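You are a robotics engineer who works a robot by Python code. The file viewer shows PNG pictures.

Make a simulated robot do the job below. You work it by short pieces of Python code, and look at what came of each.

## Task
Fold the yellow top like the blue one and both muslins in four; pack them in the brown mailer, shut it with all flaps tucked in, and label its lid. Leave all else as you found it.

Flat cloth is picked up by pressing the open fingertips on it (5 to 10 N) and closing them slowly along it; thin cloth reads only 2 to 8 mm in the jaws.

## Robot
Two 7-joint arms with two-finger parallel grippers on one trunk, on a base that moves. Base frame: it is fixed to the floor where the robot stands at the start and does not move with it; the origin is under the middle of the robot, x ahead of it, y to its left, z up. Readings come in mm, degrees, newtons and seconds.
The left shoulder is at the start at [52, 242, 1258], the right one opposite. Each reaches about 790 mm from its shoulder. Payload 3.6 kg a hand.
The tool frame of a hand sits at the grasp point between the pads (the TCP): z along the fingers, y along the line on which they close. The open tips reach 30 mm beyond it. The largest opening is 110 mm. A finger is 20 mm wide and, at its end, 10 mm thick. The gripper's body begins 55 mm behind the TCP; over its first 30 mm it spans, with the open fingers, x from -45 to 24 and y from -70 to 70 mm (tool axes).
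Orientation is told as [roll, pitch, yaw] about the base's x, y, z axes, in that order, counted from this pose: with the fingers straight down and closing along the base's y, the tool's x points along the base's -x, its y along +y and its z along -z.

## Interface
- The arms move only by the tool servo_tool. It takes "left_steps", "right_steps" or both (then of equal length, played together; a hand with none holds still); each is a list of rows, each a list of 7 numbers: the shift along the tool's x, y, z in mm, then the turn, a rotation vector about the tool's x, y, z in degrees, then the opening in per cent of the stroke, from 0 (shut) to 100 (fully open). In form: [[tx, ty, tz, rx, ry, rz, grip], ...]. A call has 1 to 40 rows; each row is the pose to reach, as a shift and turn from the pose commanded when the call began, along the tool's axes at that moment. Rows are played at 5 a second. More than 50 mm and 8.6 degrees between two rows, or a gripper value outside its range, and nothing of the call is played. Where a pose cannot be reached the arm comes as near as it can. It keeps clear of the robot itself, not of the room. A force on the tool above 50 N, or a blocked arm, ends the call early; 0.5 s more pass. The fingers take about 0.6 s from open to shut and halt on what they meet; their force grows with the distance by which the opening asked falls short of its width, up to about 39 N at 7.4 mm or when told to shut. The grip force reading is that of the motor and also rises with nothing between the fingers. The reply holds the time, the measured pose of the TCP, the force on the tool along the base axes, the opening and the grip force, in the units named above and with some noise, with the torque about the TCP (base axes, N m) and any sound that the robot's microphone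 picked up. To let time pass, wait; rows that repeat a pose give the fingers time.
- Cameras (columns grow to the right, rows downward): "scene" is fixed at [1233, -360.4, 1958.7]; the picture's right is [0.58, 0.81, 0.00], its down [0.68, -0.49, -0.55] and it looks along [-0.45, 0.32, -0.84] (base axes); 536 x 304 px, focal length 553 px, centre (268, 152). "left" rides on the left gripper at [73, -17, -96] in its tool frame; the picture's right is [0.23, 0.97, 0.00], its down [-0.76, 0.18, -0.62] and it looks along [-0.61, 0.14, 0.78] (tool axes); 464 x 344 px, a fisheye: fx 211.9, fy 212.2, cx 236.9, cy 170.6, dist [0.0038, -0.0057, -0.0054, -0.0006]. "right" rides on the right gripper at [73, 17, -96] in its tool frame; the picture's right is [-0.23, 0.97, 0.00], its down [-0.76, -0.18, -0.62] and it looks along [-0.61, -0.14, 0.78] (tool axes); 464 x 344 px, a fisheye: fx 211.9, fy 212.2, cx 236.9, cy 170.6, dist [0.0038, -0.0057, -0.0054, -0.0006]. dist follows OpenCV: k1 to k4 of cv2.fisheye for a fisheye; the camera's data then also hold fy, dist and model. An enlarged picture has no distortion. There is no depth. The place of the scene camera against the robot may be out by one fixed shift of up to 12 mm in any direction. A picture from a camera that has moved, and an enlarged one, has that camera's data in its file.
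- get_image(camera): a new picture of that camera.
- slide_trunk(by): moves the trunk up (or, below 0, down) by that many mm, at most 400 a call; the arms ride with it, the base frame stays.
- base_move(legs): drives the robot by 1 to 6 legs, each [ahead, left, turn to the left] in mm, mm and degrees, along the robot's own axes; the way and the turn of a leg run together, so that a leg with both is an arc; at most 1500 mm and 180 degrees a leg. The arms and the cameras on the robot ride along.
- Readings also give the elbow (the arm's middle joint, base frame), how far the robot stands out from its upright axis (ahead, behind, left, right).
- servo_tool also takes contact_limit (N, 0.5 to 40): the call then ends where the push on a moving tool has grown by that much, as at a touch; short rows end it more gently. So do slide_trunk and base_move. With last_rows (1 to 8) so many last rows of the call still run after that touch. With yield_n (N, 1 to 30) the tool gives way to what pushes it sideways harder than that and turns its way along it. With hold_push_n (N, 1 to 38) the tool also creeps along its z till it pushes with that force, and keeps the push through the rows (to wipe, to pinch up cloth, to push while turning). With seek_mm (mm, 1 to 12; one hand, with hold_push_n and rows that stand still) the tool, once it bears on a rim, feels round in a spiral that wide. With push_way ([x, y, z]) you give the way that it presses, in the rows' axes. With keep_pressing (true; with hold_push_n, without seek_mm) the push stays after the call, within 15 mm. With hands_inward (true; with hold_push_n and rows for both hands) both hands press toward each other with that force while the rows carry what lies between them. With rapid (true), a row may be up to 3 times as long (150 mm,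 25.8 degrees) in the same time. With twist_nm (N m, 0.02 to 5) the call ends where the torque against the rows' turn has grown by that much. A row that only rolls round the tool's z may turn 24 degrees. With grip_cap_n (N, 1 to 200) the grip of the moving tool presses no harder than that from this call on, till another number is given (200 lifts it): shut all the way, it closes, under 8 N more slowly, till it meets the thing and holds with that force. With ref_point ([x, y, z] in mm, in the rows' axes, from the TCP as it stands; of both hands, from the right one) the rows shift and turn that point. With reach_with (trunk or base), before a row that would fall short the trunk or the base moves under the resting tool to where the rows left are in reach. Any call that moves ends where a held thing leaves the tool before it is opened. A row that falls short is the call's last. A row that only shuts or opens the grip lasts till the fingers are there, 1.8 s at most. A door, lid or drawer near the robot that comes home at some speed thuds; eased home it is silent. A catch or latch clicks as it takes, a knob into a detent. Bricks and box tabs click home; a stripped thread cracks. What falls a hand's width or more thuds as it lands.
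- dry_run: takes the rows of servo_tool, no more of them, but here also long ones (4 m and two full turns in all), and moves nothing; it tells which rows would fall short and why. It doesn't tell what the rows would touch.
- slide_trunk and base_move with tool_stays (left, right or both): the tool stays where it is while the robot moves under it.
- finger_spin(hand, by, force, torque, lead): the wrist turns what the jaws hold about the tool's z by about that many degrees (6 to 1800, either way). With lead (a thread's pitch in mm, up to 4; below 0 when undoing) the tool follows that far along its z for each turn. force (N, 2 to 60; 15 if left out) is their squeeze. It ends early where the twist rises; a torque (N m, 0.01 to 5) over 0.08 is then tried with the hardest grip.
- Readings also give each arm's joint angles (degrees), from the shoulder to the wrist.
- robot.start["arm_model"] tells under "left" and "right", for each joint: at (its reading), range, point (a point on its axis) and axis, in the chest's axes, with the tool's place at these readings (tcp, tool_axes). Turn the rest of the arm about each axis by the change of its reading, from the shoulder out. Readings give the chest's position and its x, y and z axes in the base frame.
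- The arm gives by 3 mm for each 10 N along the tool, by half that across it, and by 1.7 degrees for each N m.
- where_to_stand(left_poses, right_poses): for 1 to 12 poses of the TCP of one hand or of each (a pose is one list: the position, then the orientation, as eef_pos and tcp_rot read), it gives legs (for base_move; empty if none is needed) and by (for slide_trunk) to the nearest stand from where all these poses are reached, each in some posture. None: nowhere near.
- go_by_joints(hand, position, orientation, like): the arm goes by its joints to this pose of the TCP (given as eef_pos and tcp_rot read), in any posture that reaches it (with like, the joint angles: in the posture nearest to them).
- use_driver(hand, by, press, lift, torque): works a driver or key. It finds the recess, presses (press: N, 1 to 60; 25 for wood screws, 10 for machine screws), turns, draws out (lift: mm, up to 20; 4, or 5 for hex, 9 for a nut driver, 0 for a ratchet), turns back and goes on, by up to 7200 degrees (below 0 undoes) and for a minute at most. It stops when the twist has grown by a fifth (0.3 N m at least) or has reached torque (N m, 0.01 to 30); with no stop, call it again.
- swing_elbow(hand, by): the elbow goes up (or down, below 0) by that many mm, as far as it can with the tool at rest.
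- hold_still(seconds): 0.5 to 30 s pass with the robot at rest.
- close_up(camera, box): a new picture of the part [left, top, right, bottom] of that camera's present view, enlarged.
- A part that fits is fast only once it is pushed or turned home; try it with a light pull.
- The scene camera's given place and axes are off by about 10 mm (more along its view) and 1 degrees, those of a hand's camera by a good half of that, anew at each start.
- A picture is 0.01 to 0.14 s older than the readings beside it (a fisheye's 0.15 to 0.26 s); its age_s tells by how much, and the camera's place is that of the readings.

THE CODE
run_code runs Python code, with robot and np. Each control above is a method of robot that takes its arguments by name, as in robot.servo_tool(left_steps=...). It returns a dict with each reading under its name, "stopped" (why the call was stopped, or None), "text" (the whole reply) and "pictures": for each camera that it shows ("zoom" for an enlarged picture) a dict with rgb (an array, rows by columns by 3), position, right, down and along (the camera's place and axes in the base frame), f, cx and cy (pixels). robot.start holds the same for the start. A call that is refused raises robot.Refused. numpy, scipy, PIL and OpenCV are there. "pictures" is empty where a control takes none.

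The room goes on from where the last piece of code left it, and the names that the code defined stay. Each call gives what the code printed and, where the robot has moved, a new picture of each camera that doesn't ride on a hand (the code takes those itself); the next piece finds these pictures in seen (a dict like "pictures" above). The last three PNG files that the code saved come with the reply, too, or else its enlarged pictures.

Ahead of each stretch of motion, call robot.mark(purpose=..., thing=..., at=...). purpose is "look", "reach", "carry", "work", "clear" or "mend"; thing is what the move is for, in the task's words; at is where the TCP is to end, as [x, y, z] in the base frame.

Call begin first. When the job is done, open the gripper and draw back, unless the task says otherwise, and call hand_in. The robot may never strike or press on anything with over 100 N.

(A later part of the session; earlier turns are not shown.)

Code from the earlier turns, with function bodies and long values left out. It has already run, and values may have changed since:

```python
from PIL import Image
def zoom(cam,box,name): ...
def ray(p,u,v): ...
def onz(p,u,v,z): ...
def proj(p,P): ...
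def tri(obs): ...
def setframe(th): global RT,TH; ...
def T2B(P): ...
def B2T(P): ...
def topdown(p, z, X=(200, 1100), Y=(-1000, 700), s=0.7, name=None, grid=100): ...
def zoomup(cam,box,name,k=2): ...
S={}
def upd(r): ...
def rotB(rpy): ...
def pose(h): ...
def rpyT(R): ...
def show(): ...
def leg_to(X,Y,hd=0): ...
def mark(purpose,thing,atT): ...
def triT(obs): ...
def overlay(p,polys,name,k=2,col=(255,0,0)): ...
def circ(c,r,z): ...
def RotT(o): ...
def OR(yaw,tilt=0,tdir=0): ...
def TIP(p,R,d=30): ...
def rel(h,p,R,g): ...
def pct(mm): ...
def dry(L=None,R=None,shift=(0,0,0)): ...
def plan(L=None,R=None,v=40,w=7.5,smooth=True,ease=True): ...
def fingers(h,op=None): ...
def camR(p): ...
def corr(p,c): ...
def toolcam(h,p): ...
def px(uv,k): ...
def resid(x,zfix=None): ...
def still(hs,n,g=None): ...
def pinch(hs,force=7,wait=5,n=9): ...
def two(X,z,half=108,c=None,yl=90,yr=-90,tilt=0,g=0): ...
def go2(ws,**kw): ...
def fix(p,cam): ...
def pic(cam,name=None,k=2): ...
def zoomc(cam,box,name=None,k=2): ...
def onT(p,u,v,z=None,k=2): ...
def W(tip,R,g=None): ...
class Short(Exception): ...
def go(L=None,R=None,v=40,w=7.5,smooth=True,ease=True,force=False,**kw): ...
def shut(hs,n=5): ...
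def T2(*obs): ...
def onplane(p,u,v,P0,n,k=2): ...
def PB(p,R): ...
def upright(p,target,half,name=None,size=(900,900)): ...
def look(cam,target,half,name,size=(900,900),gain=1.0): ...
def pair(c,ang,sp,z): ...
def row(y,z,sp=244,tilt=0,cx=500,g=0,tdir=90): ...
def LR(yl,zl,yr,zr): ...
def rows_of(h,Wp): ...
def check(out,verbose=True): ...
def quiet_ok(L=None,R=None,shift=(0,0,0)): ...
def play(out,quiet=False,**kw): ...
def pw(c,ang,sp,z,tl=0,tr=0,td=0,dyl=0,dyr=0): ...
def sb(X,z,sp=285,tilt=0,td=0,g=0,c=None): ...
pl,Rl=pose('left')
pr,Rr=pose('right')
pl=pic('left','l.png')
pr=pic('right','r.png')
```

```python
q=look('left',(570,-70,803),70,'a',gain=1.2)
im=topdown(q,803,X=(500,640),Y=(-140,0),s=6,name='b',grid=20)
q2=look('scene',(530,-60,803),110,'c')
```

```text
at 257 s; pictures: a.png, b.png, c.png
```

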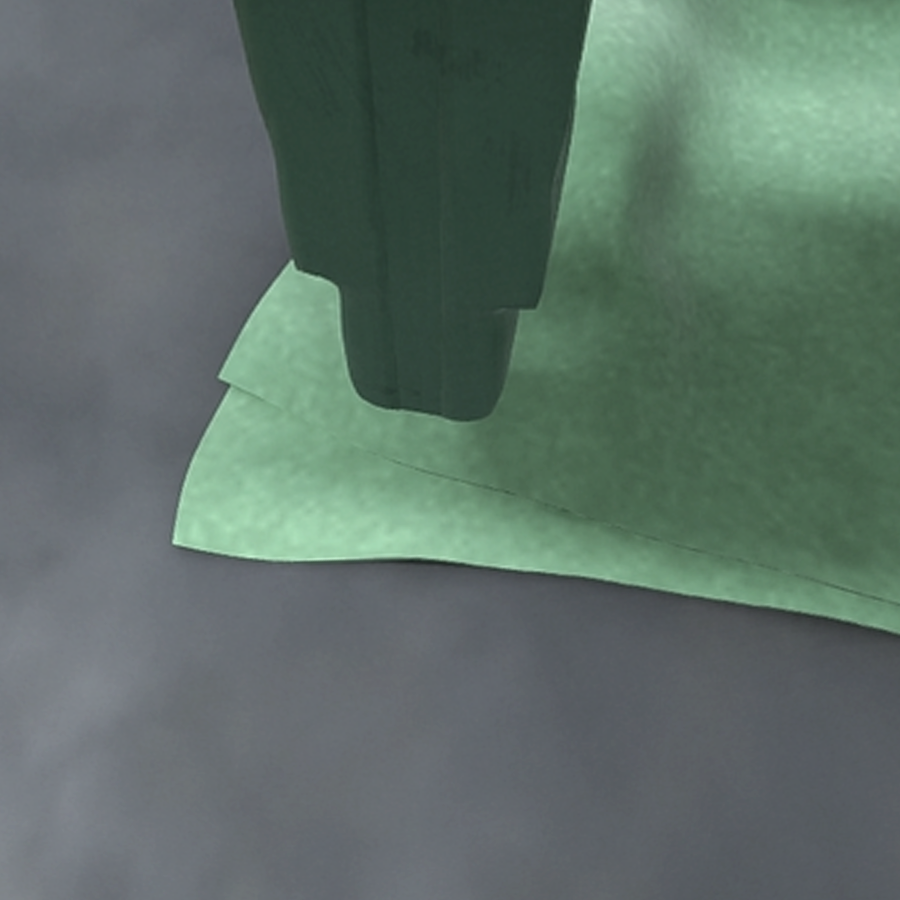

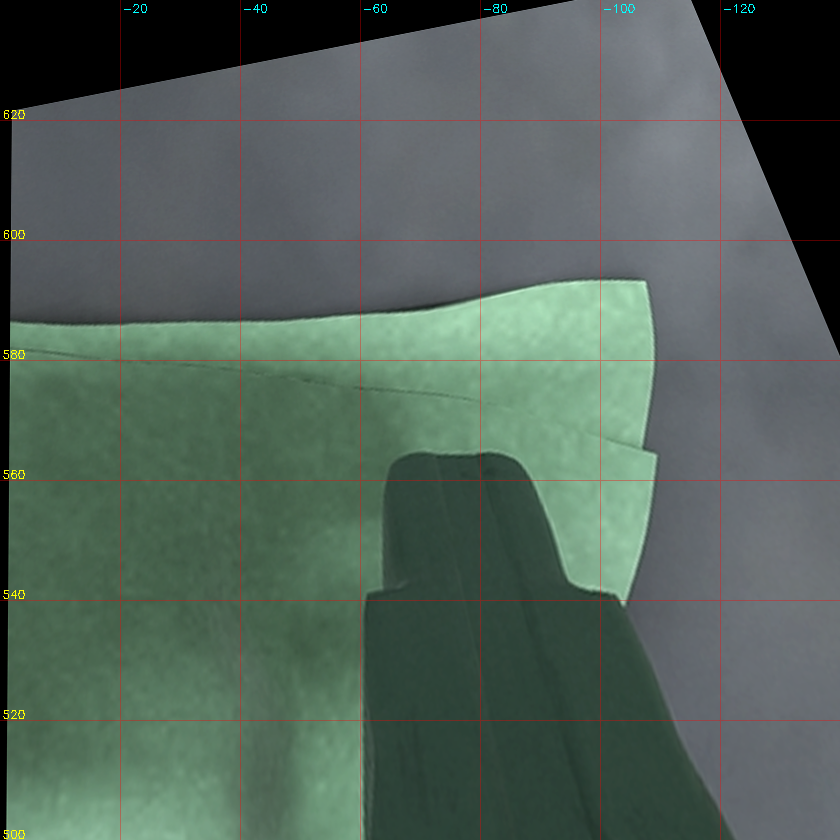

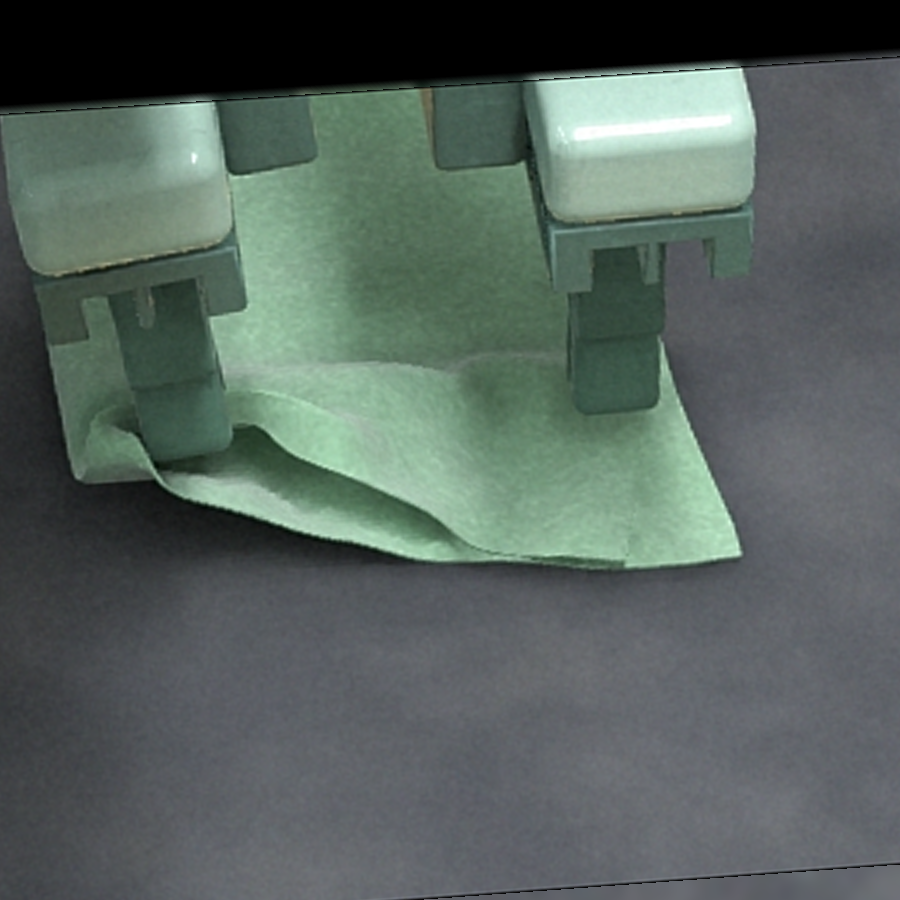

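```python
mark('mend','green muslin: pinch far corner again',[569,-77,829])
go(L=[([569,-77,846],OR(180),pct(34)),([569,-77,836],OR(180),pct(34))],v=10)
pinch(['left'],force=7,wait=6,n=8)
mark('work','green muslin: second fold',[569,-72,856])
go(L=[([569,-72,856],OR(180),0)],v=12)
q2=look('scene',(530,-60,803),110,'c')
q=look('left',(570,-70,815),70,'a',gain=1.2)
```

```text
left [569.2 -77.7 835.9] [ -0.2   0.2 179.9] F [-0.1 -0.6  0. ] open 33.9 gf 0.1
right [464.4 -67.7 860.4] [-0.  -8.   0.1] F [-0.1  0.1 -0.2] open 2.0 gf 39.2
base [96. -8.] -0.1 chest [ 130.   -8. 1260.] stop None t 258.2
left [568.7 -78.1 829.4] [-2.000e-01  1.000e-01 -1.797e+02] F [ 0.8 -1.2  6.4] open 2.5 gf 5.0
right [464.2 -67.7 860.3] [-0.  -8.   0.1] F [-0.3  0.3  0.2] open 2.0 gf 39.2
base [96. -8.] -0.1 chest [ 130.   -8. 1260.] stop None t 266.4
left [568.8 -71.1 853.1] [2.000e-01 1.000e-01 1.798e+02] F [-0.1 -0.3 -0.3] open 2.2 gf 3.6
right [464.4 -67.7 860.4] [ 0. -8.  0.] F [-0.1  0.   0.1] open 2.0 gf 38.6
base [96. -8.] -0.1 chest [ 130.   -8. 1260.] stop None t 267.5
at 267 s; pictures: scene, c.png, a.png
```

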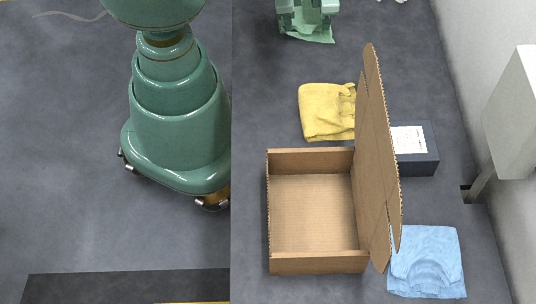

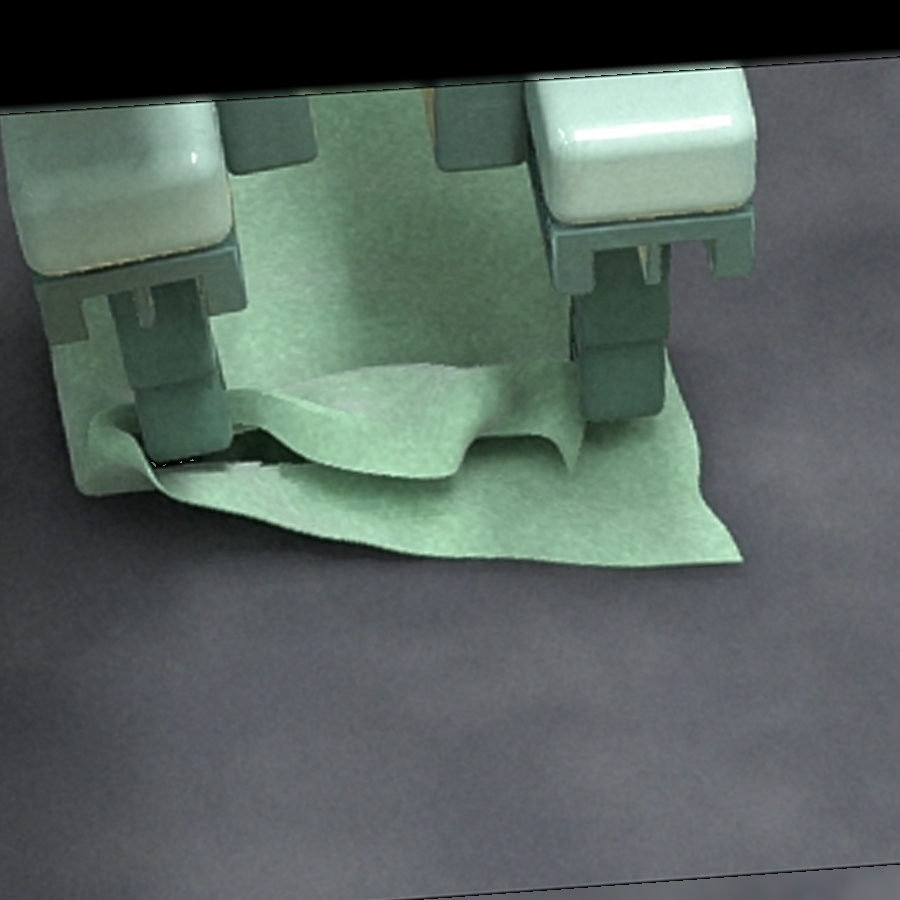

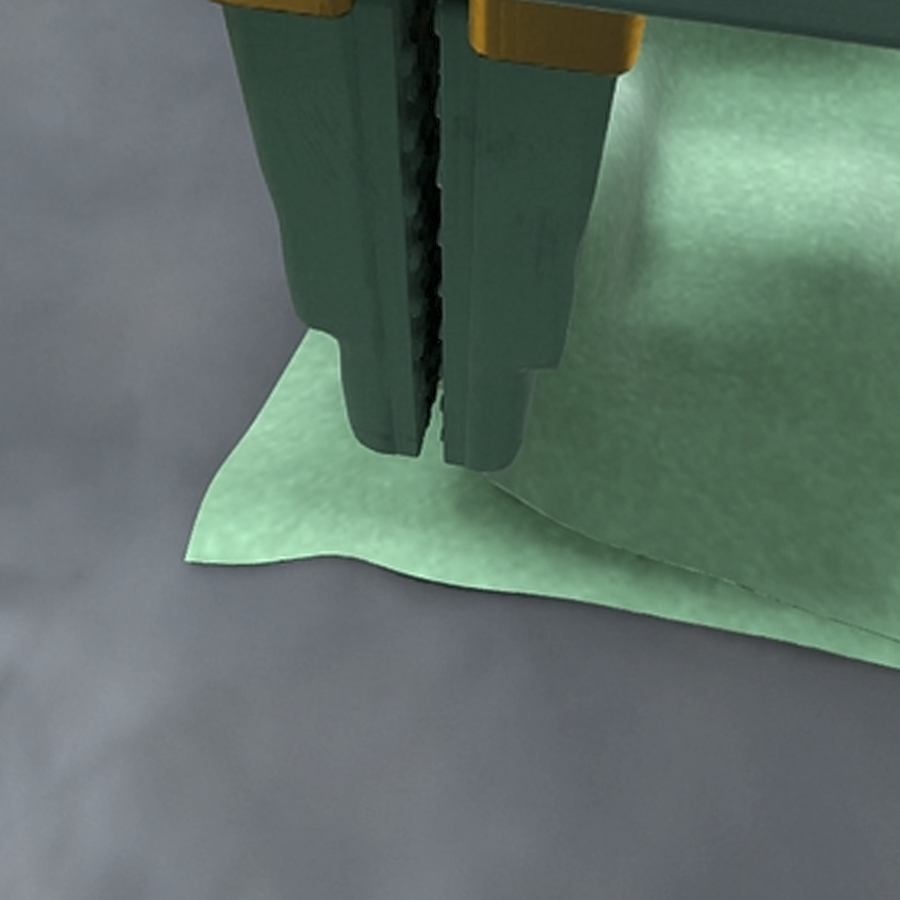

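```python
mark('mend','green muslin: lay upper layer back, regrip both layers',[567,-81,850])
go(L=[([568,-78,833],OR(180),0),([568,-78,832],OR(180),pct(34)),([568,-79,848],OR(185),pct(34)),([568,-81,856],OR(225),pct(34))],v=[12,0.5,12,12])
q2=look('scene',(530,-60,803),110,'c')
q=look('left',(570,-75,803),70,'a',gain=1.2)
im=topdown(q,803,X=(500,640),Y=(-140,0),s=6,name='b',grid=20)
```

```text
left [568.7 -81.4 856. ] [   0.     0.2 -135. ] F [-0.4 -0.4  0. ] open 34.2 gf 0.0
right [464.5 -67.7 860.3] [ 0. -8.  0.] F [-0.2 -0.2 -0.1] open 2.0 gf 39.2
base [96. -8.] -0.1 chest [ 130.   -8. 1260.] stop None t 270.3
at 270 s; pictures: scene, c.png, a.png, b.png
```

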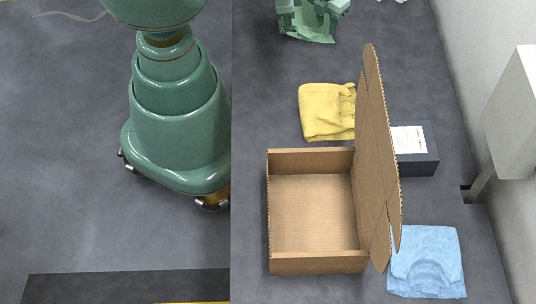

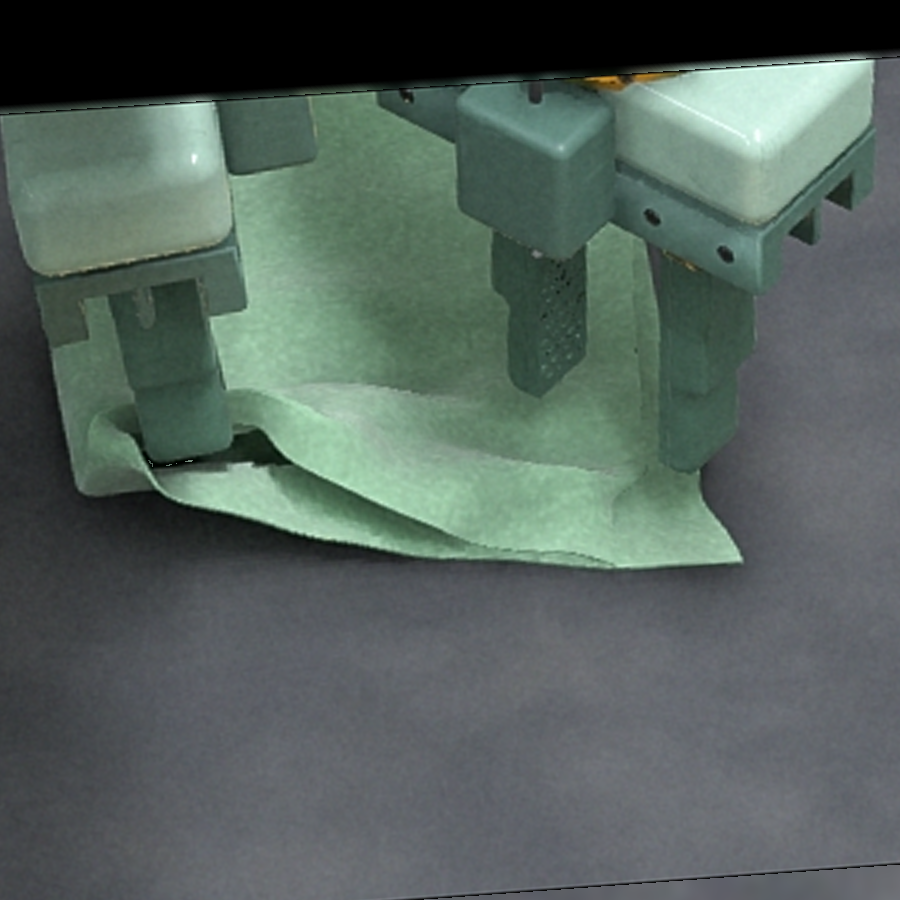

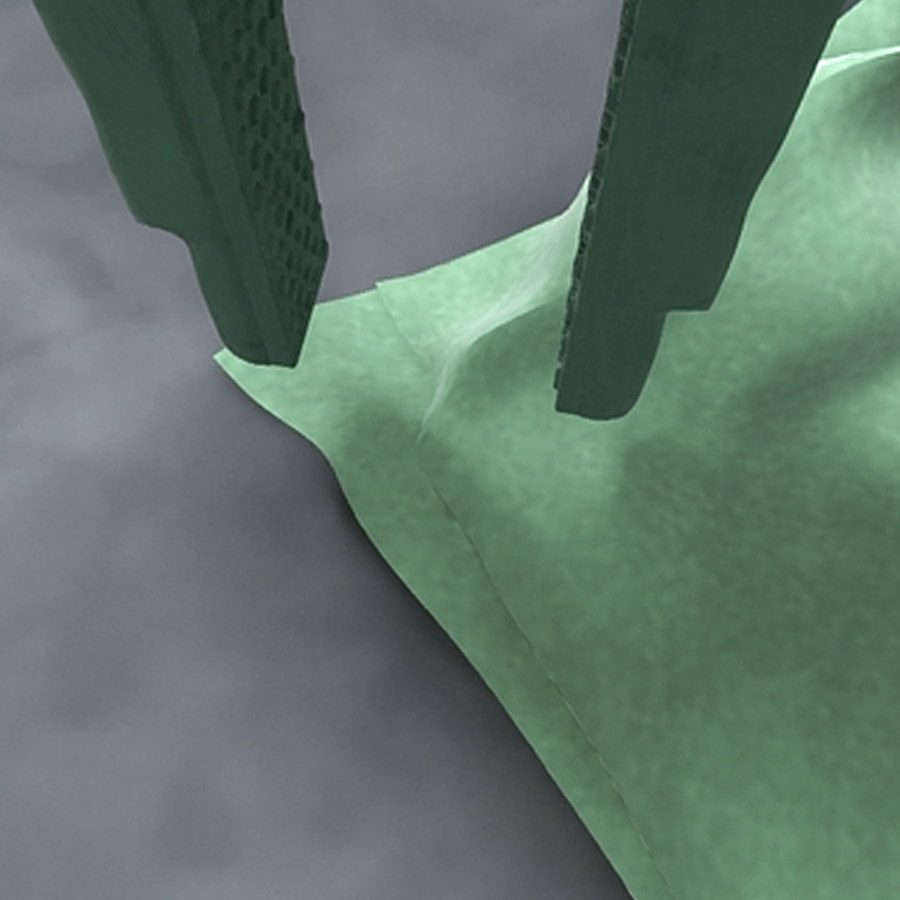

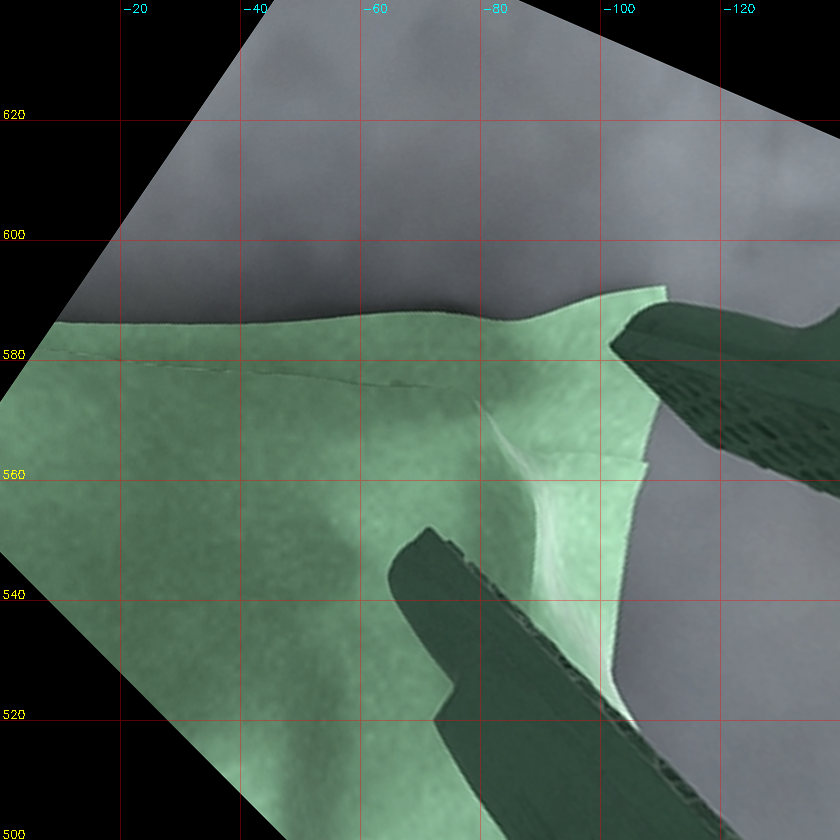

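```python
go(L=[([565.5,-82.5,836],OR(225),pct(34))],v=10)
pinch(['left'],force=7,wait=5,n=6)
mark('work','green muslin: second fold',[566,-76,858])
go(L=[([566,-76,858],OR(225),0)],v=12)
q2=look('scene',(530,-60,803),110,'c')
q=look('left',(570,-75,815),70,'a',gain=1.2)
```

```text
left [564.9 -82.4 836.1] [  -0.2    0.  -135.1] F [ 0.1 -0.3  0.1] open 34.2 gf 0.1
right [464.5 -67.7 860.3] [-0.  -8.   0.1] F [-0.1 -0.2  0.1] open 2.0 gf 38.4
base [96. -8.] -0.1 chest [ 130.   -8. 1260.] stop None t 271.4
left [563.9 -82.7 829.4] [  -0.4   -0.6 -135.1] F [-3.5  0.4  6.5] open 1.7 gf 38.7
right [464.7 -67.9 860.1] [ 0.  -8.2 -0. ] F [ 3.7 -0.8 -1.5] open 2.0 gf 38.9
base [96. -8.] -0.1 chest [ 130.   -8. 1260.] stop None t 275.2
left [566.7 -75.4 855.5] [   0.3    0.2 -135. ] F [-0.5 -0.9 -0.2] open 1.7 gf 38.9
right [464.3 -68.  860.7] [-0.  -8.1  0.1] F [ 0.6 -0.1  0.3] open 2.0 gf 38.9
base [96. -8.] -0.1 chest [ 130.   -8. 1260.] stop None t 276.3
at 276 s; pictures: scene, c.png, a.png
```

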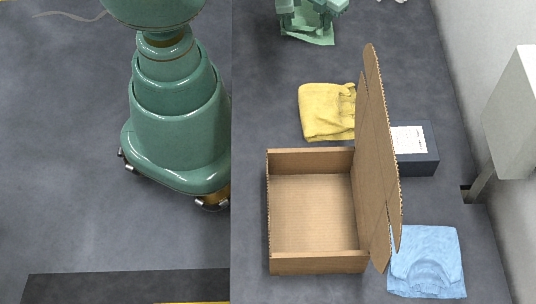

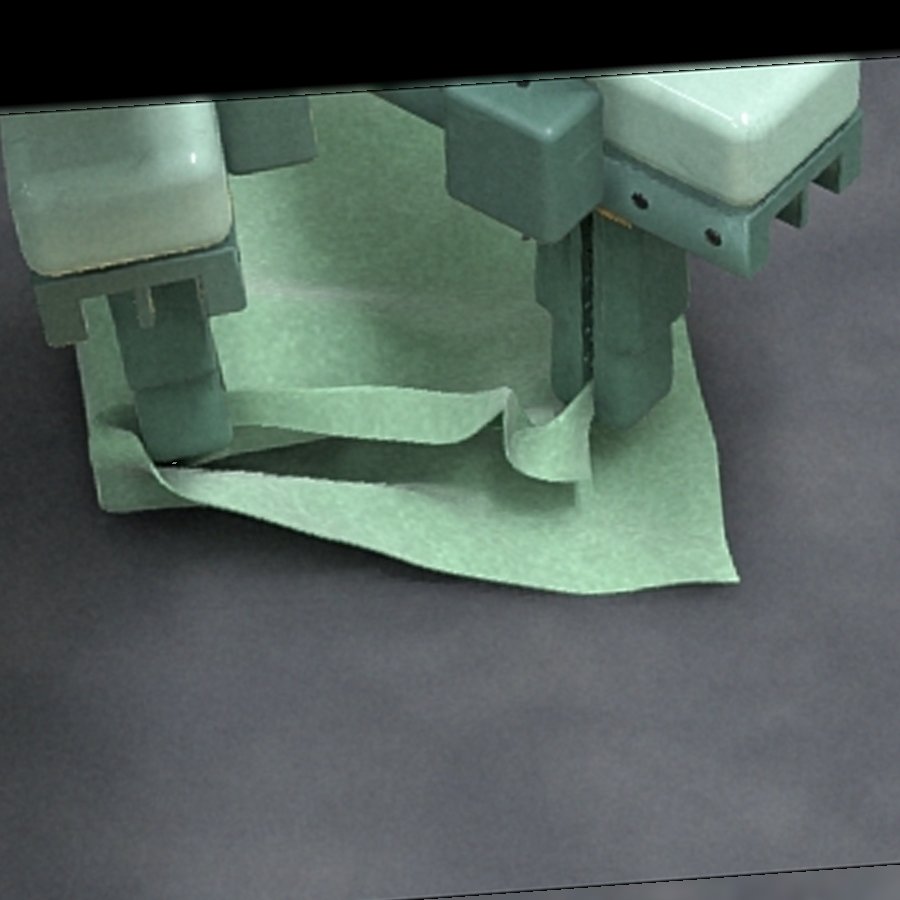

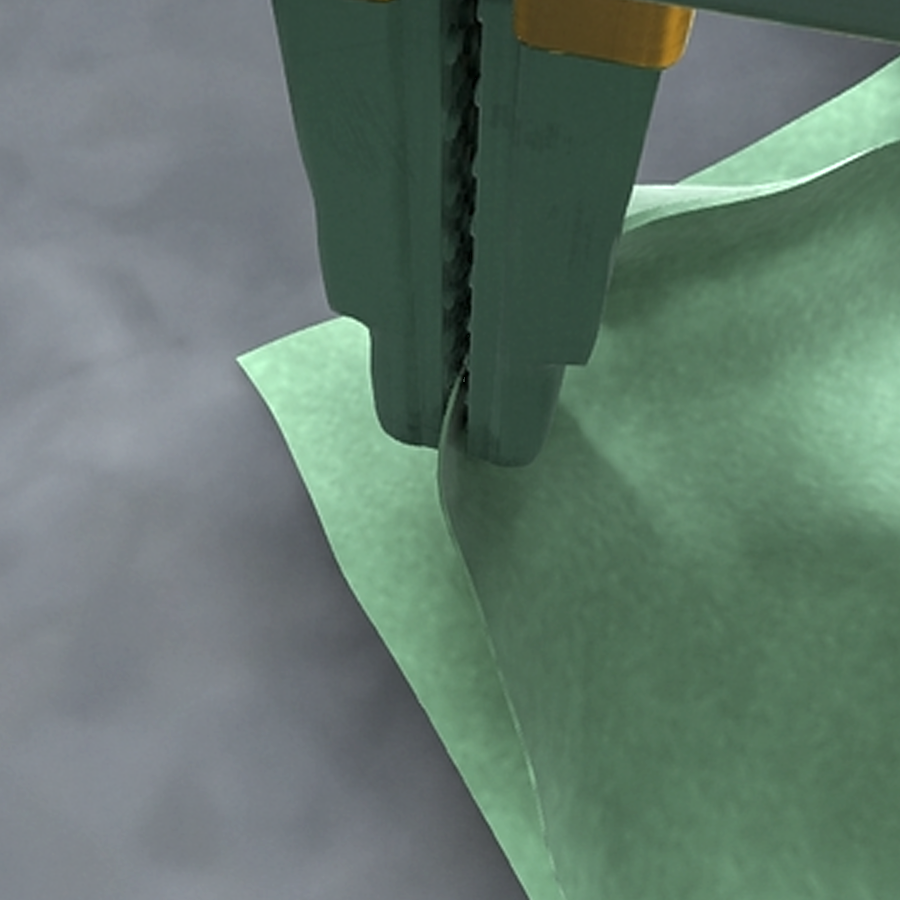

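```python
mark('mend','green muslin: regrip both layers with a wider bite',[555,-68,840])
go(L=[([564,-83,833],OR(225),0),([564,-83,832],OR(225),pct(34)),([562,-80,848],OR(220),pct(38)),([556,-68,853],OR(180),pct(50))],v=[12,0.4,12,12])
q2=look('scene',(530,-60,803),110,'c')
q=look('left',(565,-70,803),75,'a',gain=1.2)
im=topdown(q,803,X=(500,640),Y=(-140,0),s=6,name='b',grid=20)
```

```text
left [556.7 -68.7 852.6] [-1.000e-01  1.000e-01 -1.799e+02] F [-0.  -0.5 -0.4] open 49.6 gf 0.1
right [464.3 -68.1 860.5] [ 0. -8.  0.] F [ 0.1 -0.   0.3] open 2.0 gf 39.4
base [96. -8.] -0.1 chest [ 130.   -8. 1260.] stop None t 279.6
at 280 s; pictures: scene, c.png, a.png, b.png
```

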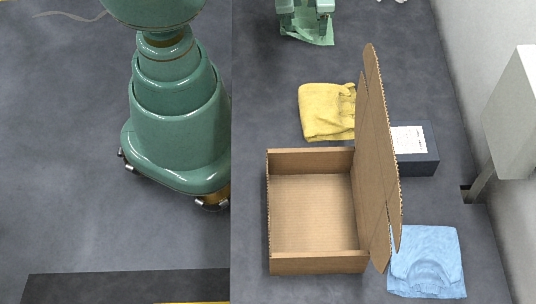

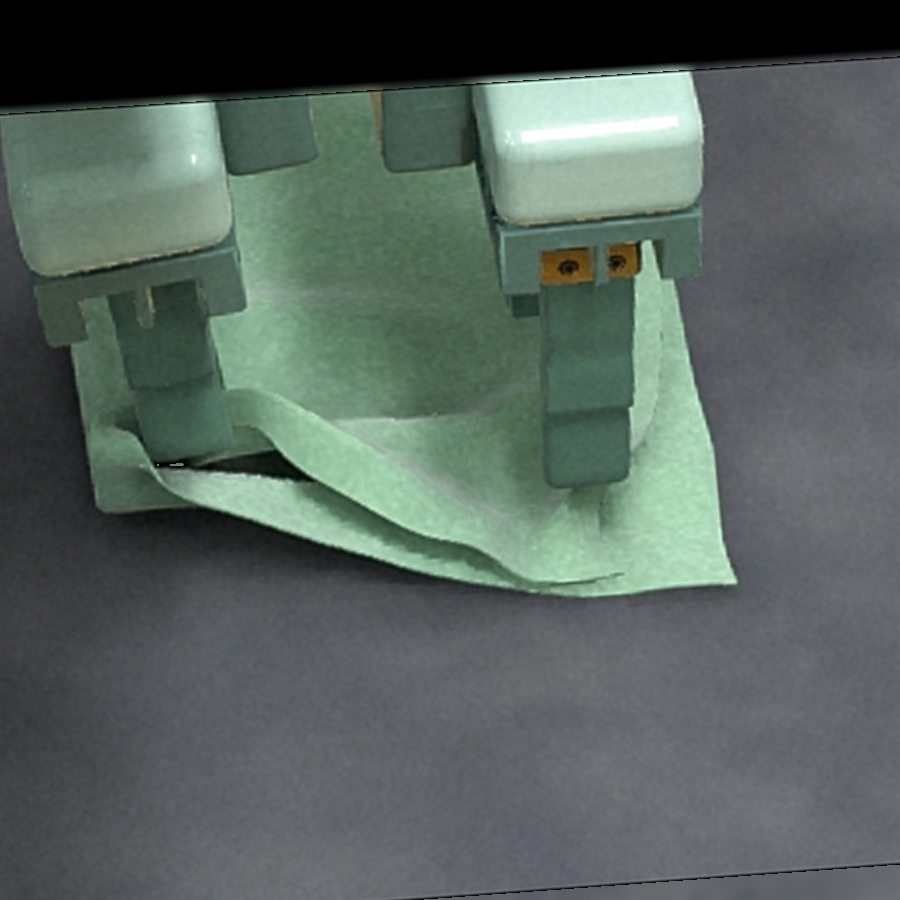

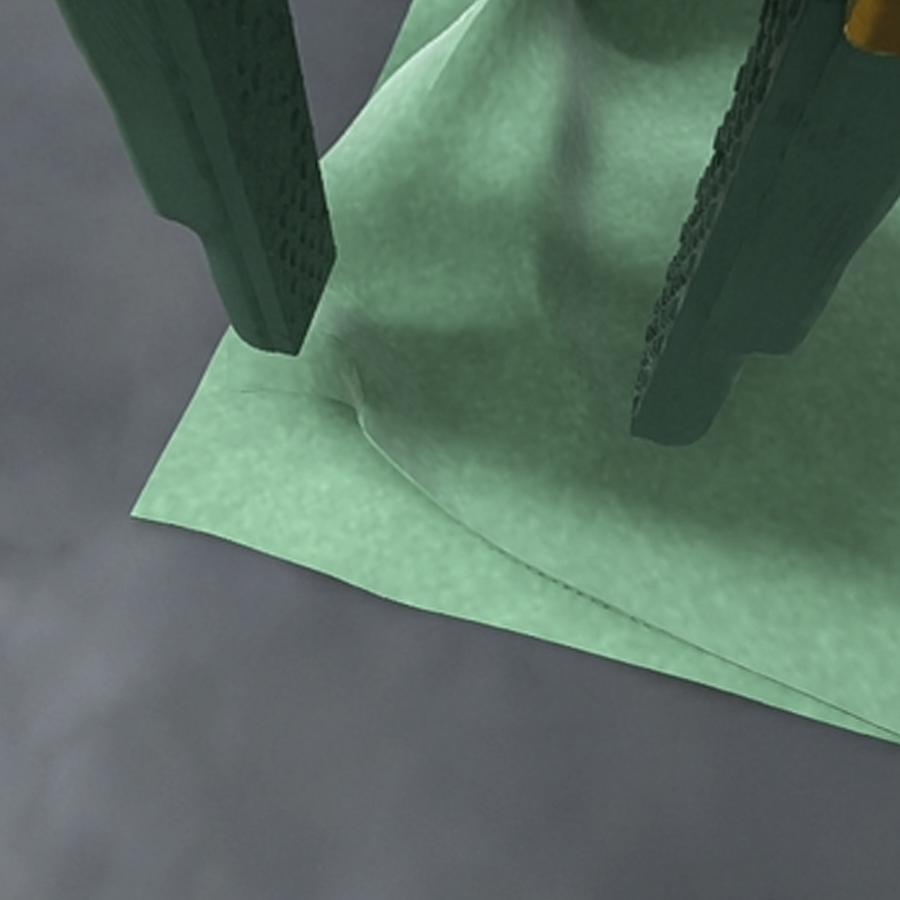

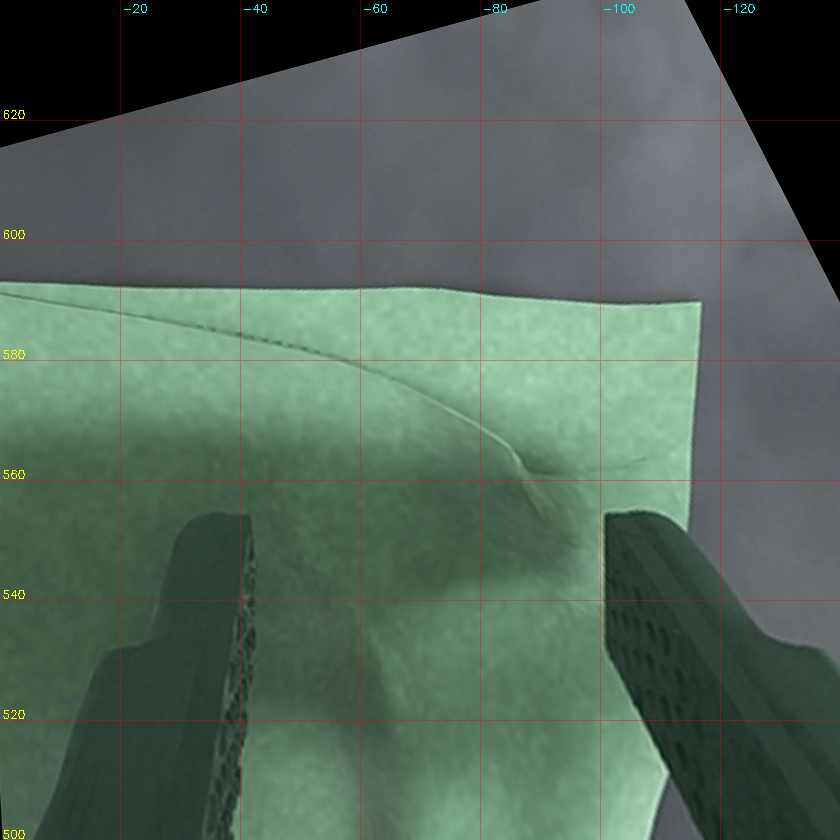

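```python
go(L=[([556,-69,836],OR(180),pct(50))],v=10)
pinch(['left'],force=10,wait=6,n=7)
mark('work','green muslin: second fold',[556,-64,858])
go(L=[([556,-64,858],OR(180),0)],v=12)
q2=look('scene',(530,-60,803),110,'c')
q=look('left',(565,-70,815),75,'a',gain=1.2)
```

```text
left [555.2 -68.4 836.2] [-1.000e-01  1.000e-01 -1.798e+02] F [-0.1 -0.3  0.1] open 49.6 gf 0.0
right [464.3 -68.1 860.5] [-0.  -8.   0.1] F [0.2 0.1 0.2] open 2.0 gf 38.7
base [96. -8.] -0.1 chest [ 130.   -8. 1260.] stop None t 280.4
left [555.8 -68.5 829.2] [ 1.000e-01 -1.000e-01 -1.799e+02] F [ 0.3  0.4 11.3] open 2.8 gf 39.0
right [463.8 -67.8 860.8] [-0.  -8.1  0.1] F [-0.2 -0.3  0.1] open 2.0 gf 39.3
base [96. -8.] -0.1 chest [ 129.   -8. 1260.] stop None t 283.8
left [555.4 -64.1 854.3] [-1.000e-01 -1.000e-01 -1.799e+02] F [-0.4 -0.4  0. ] open 2.8 gf 38.6
right [464.3 -68.1 860.7] [-0.  -8.1  0. ] F [ 0.1 -0.3  0.3] open 2.0 gf 39.1
base [96. -8.] -0.1 chest [ 130.   -8. 1260.] stop None t 284.8
at 285 s; pictures: scene, c.png, a.png
```

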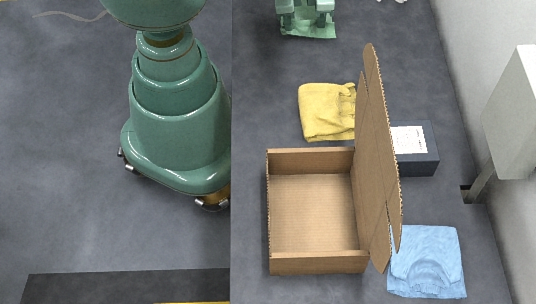

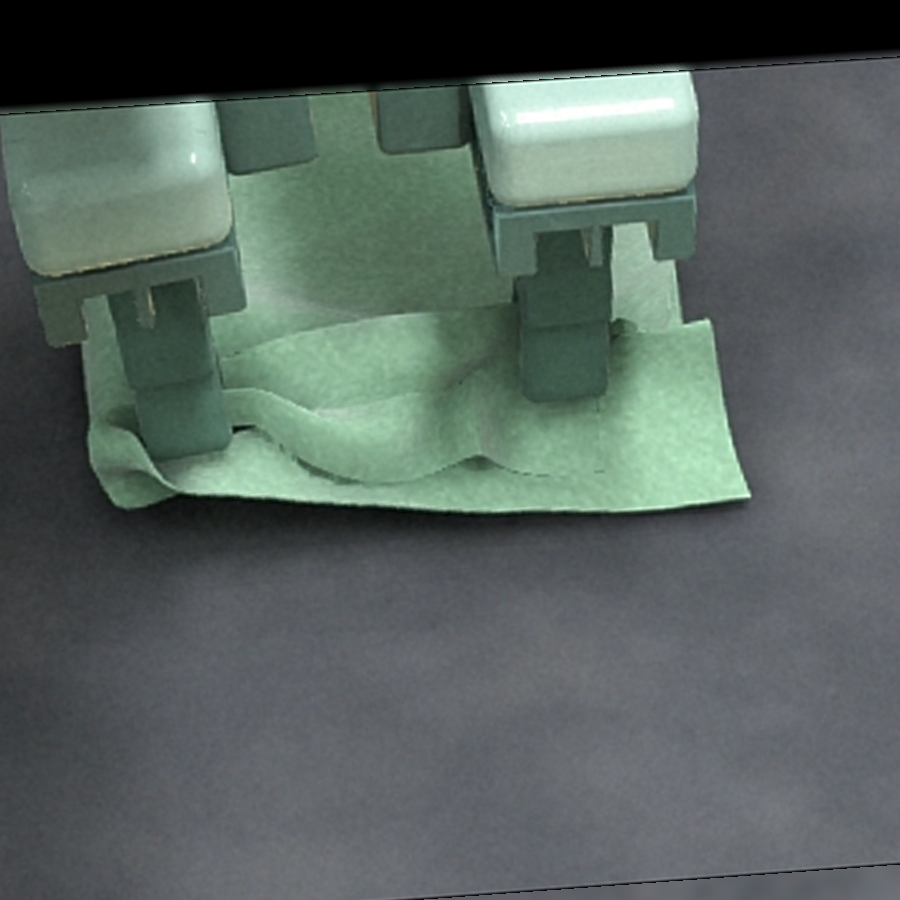

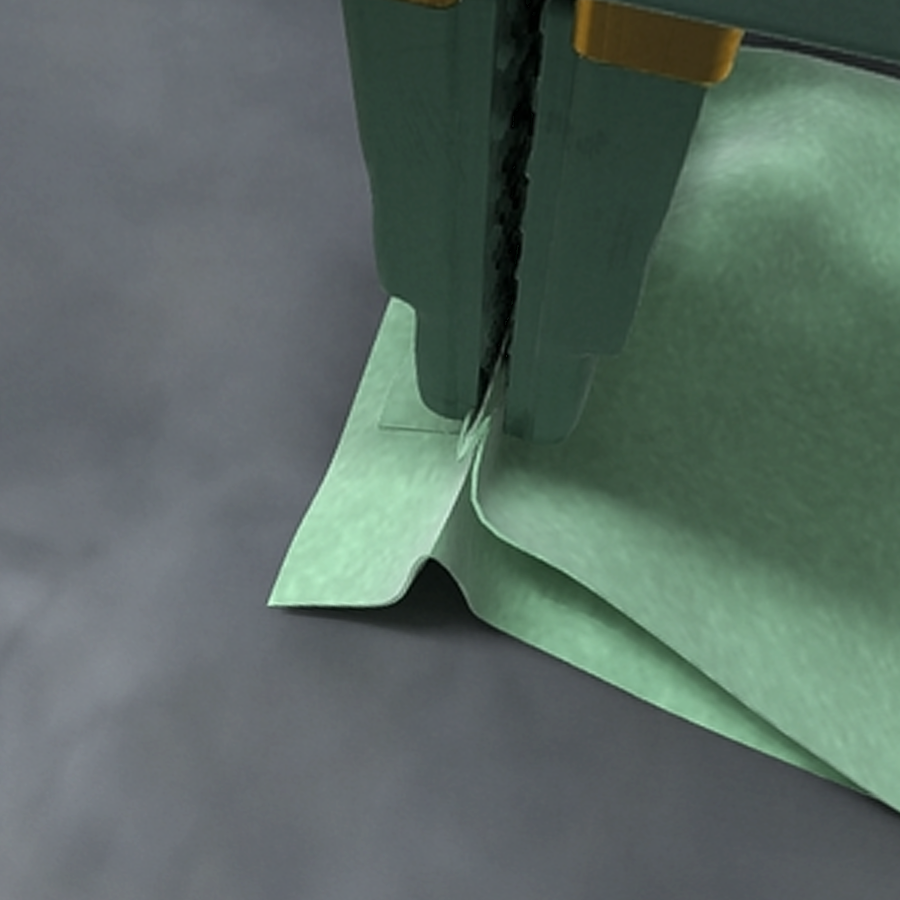

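```python
pl=pic('left'); pr=pic('right')
a=topdown(pl,804,X=(400,640),Y=(-140,260),s=2.4,grid=20)
b=topdown(pr,804,X=(400,640),Y=(-140,260),s=2.4,grid=20)
Image.fromarray(np.vstack([a,b])).save('b.png')
q=look('right',(465,-65,820),60,'a',gain=1.3)
print(S['text'])
```

```text
Traceback (most recent call last):
  File "code111", line 6, in <module>
    print(S['text'])
          ~^^^^^^^^
KeyError: 'text'
at 285 s; pictures: b.png, a.png
```

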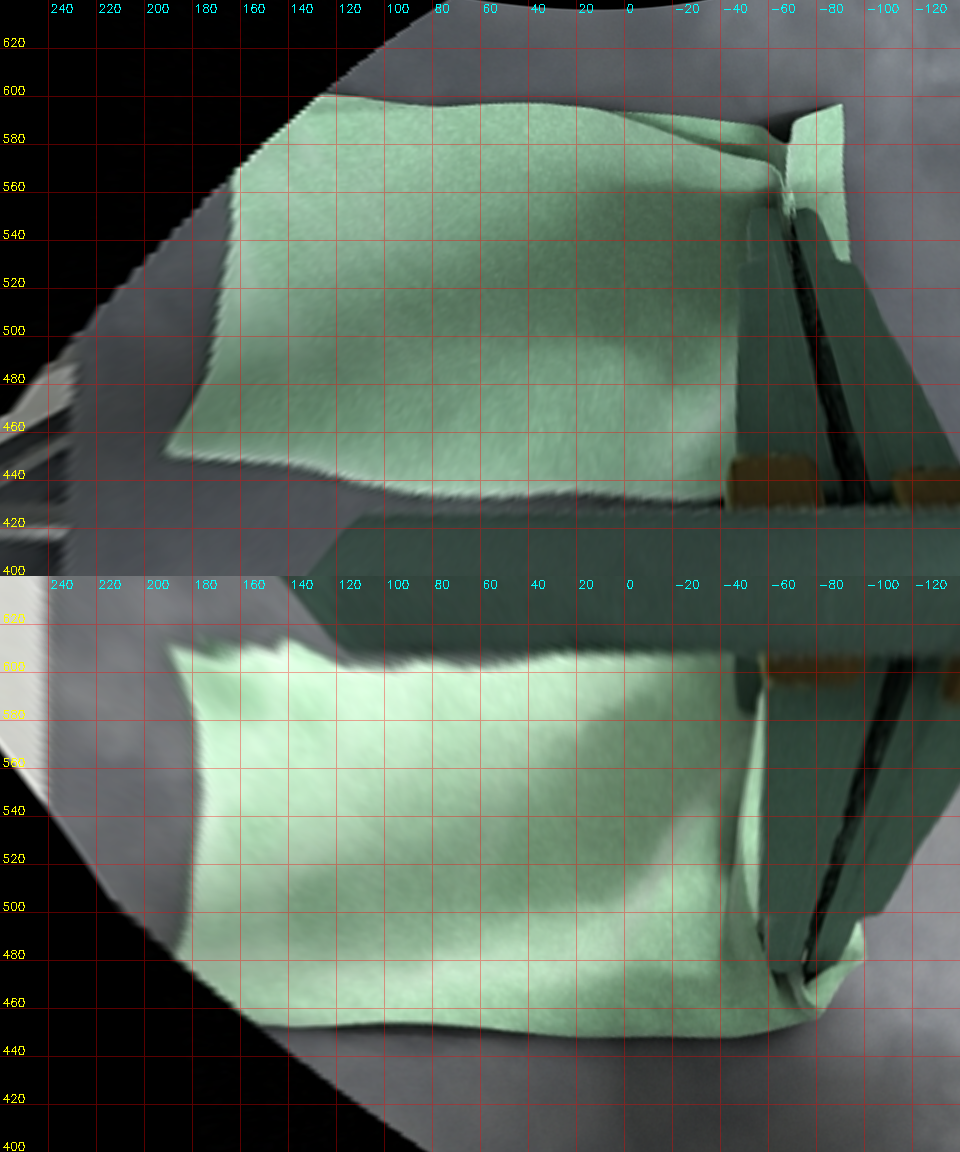

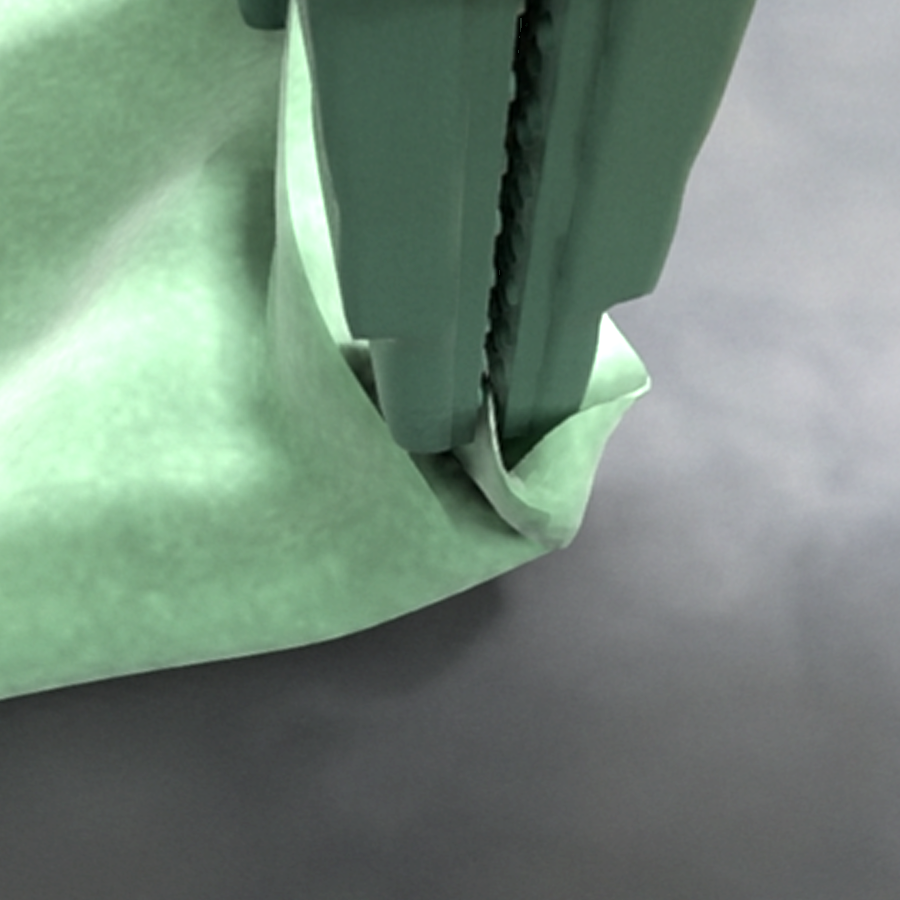

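```python
mark('mend','green muslin: matching bite at the near corner',[465,-62,856])
Rr=OR(0,4,0)
go(L=[([556,-66,836],OR(180),0),([556,-66,834],OR(180),0),([556,-66,834],OR(180),0),([556,-66,834],OR(180),0)],
   R=[([464,-86,838],Rr,0),([464,-86,837.5],Rr,pct(24)),([464,-82,855],Rr,pct(30)),([464,-62,860],Rr,pct(44))],v=[12,1,12,12])
q2=look('scene',(530,-60,803),110,'c')
q=look('right',(470,-60,803),75,'a',gain=1.2)
im=topdown(q,805,X=(410,550),Y=(-130,10),s=6,name='b',grid=20)
```

```text
left [556.3 -66.4 833.8] [-1.000e-01  3.000e-01 -1.799e+02] F [-0.1 -0.2  0.2] open 2.8 gf 38.6
right [464.6 -62.1 859.8] [ 0.2 -3.8  0. ] F [-0.3 -0.3 -0.1] open 43.7 gf 0.0
base [96. -8.] -0.1 chest [ 130.   -8. 1260.] stop None t 287.3
at 287 s; pictures: scene, c.png, a.png, b.png
```

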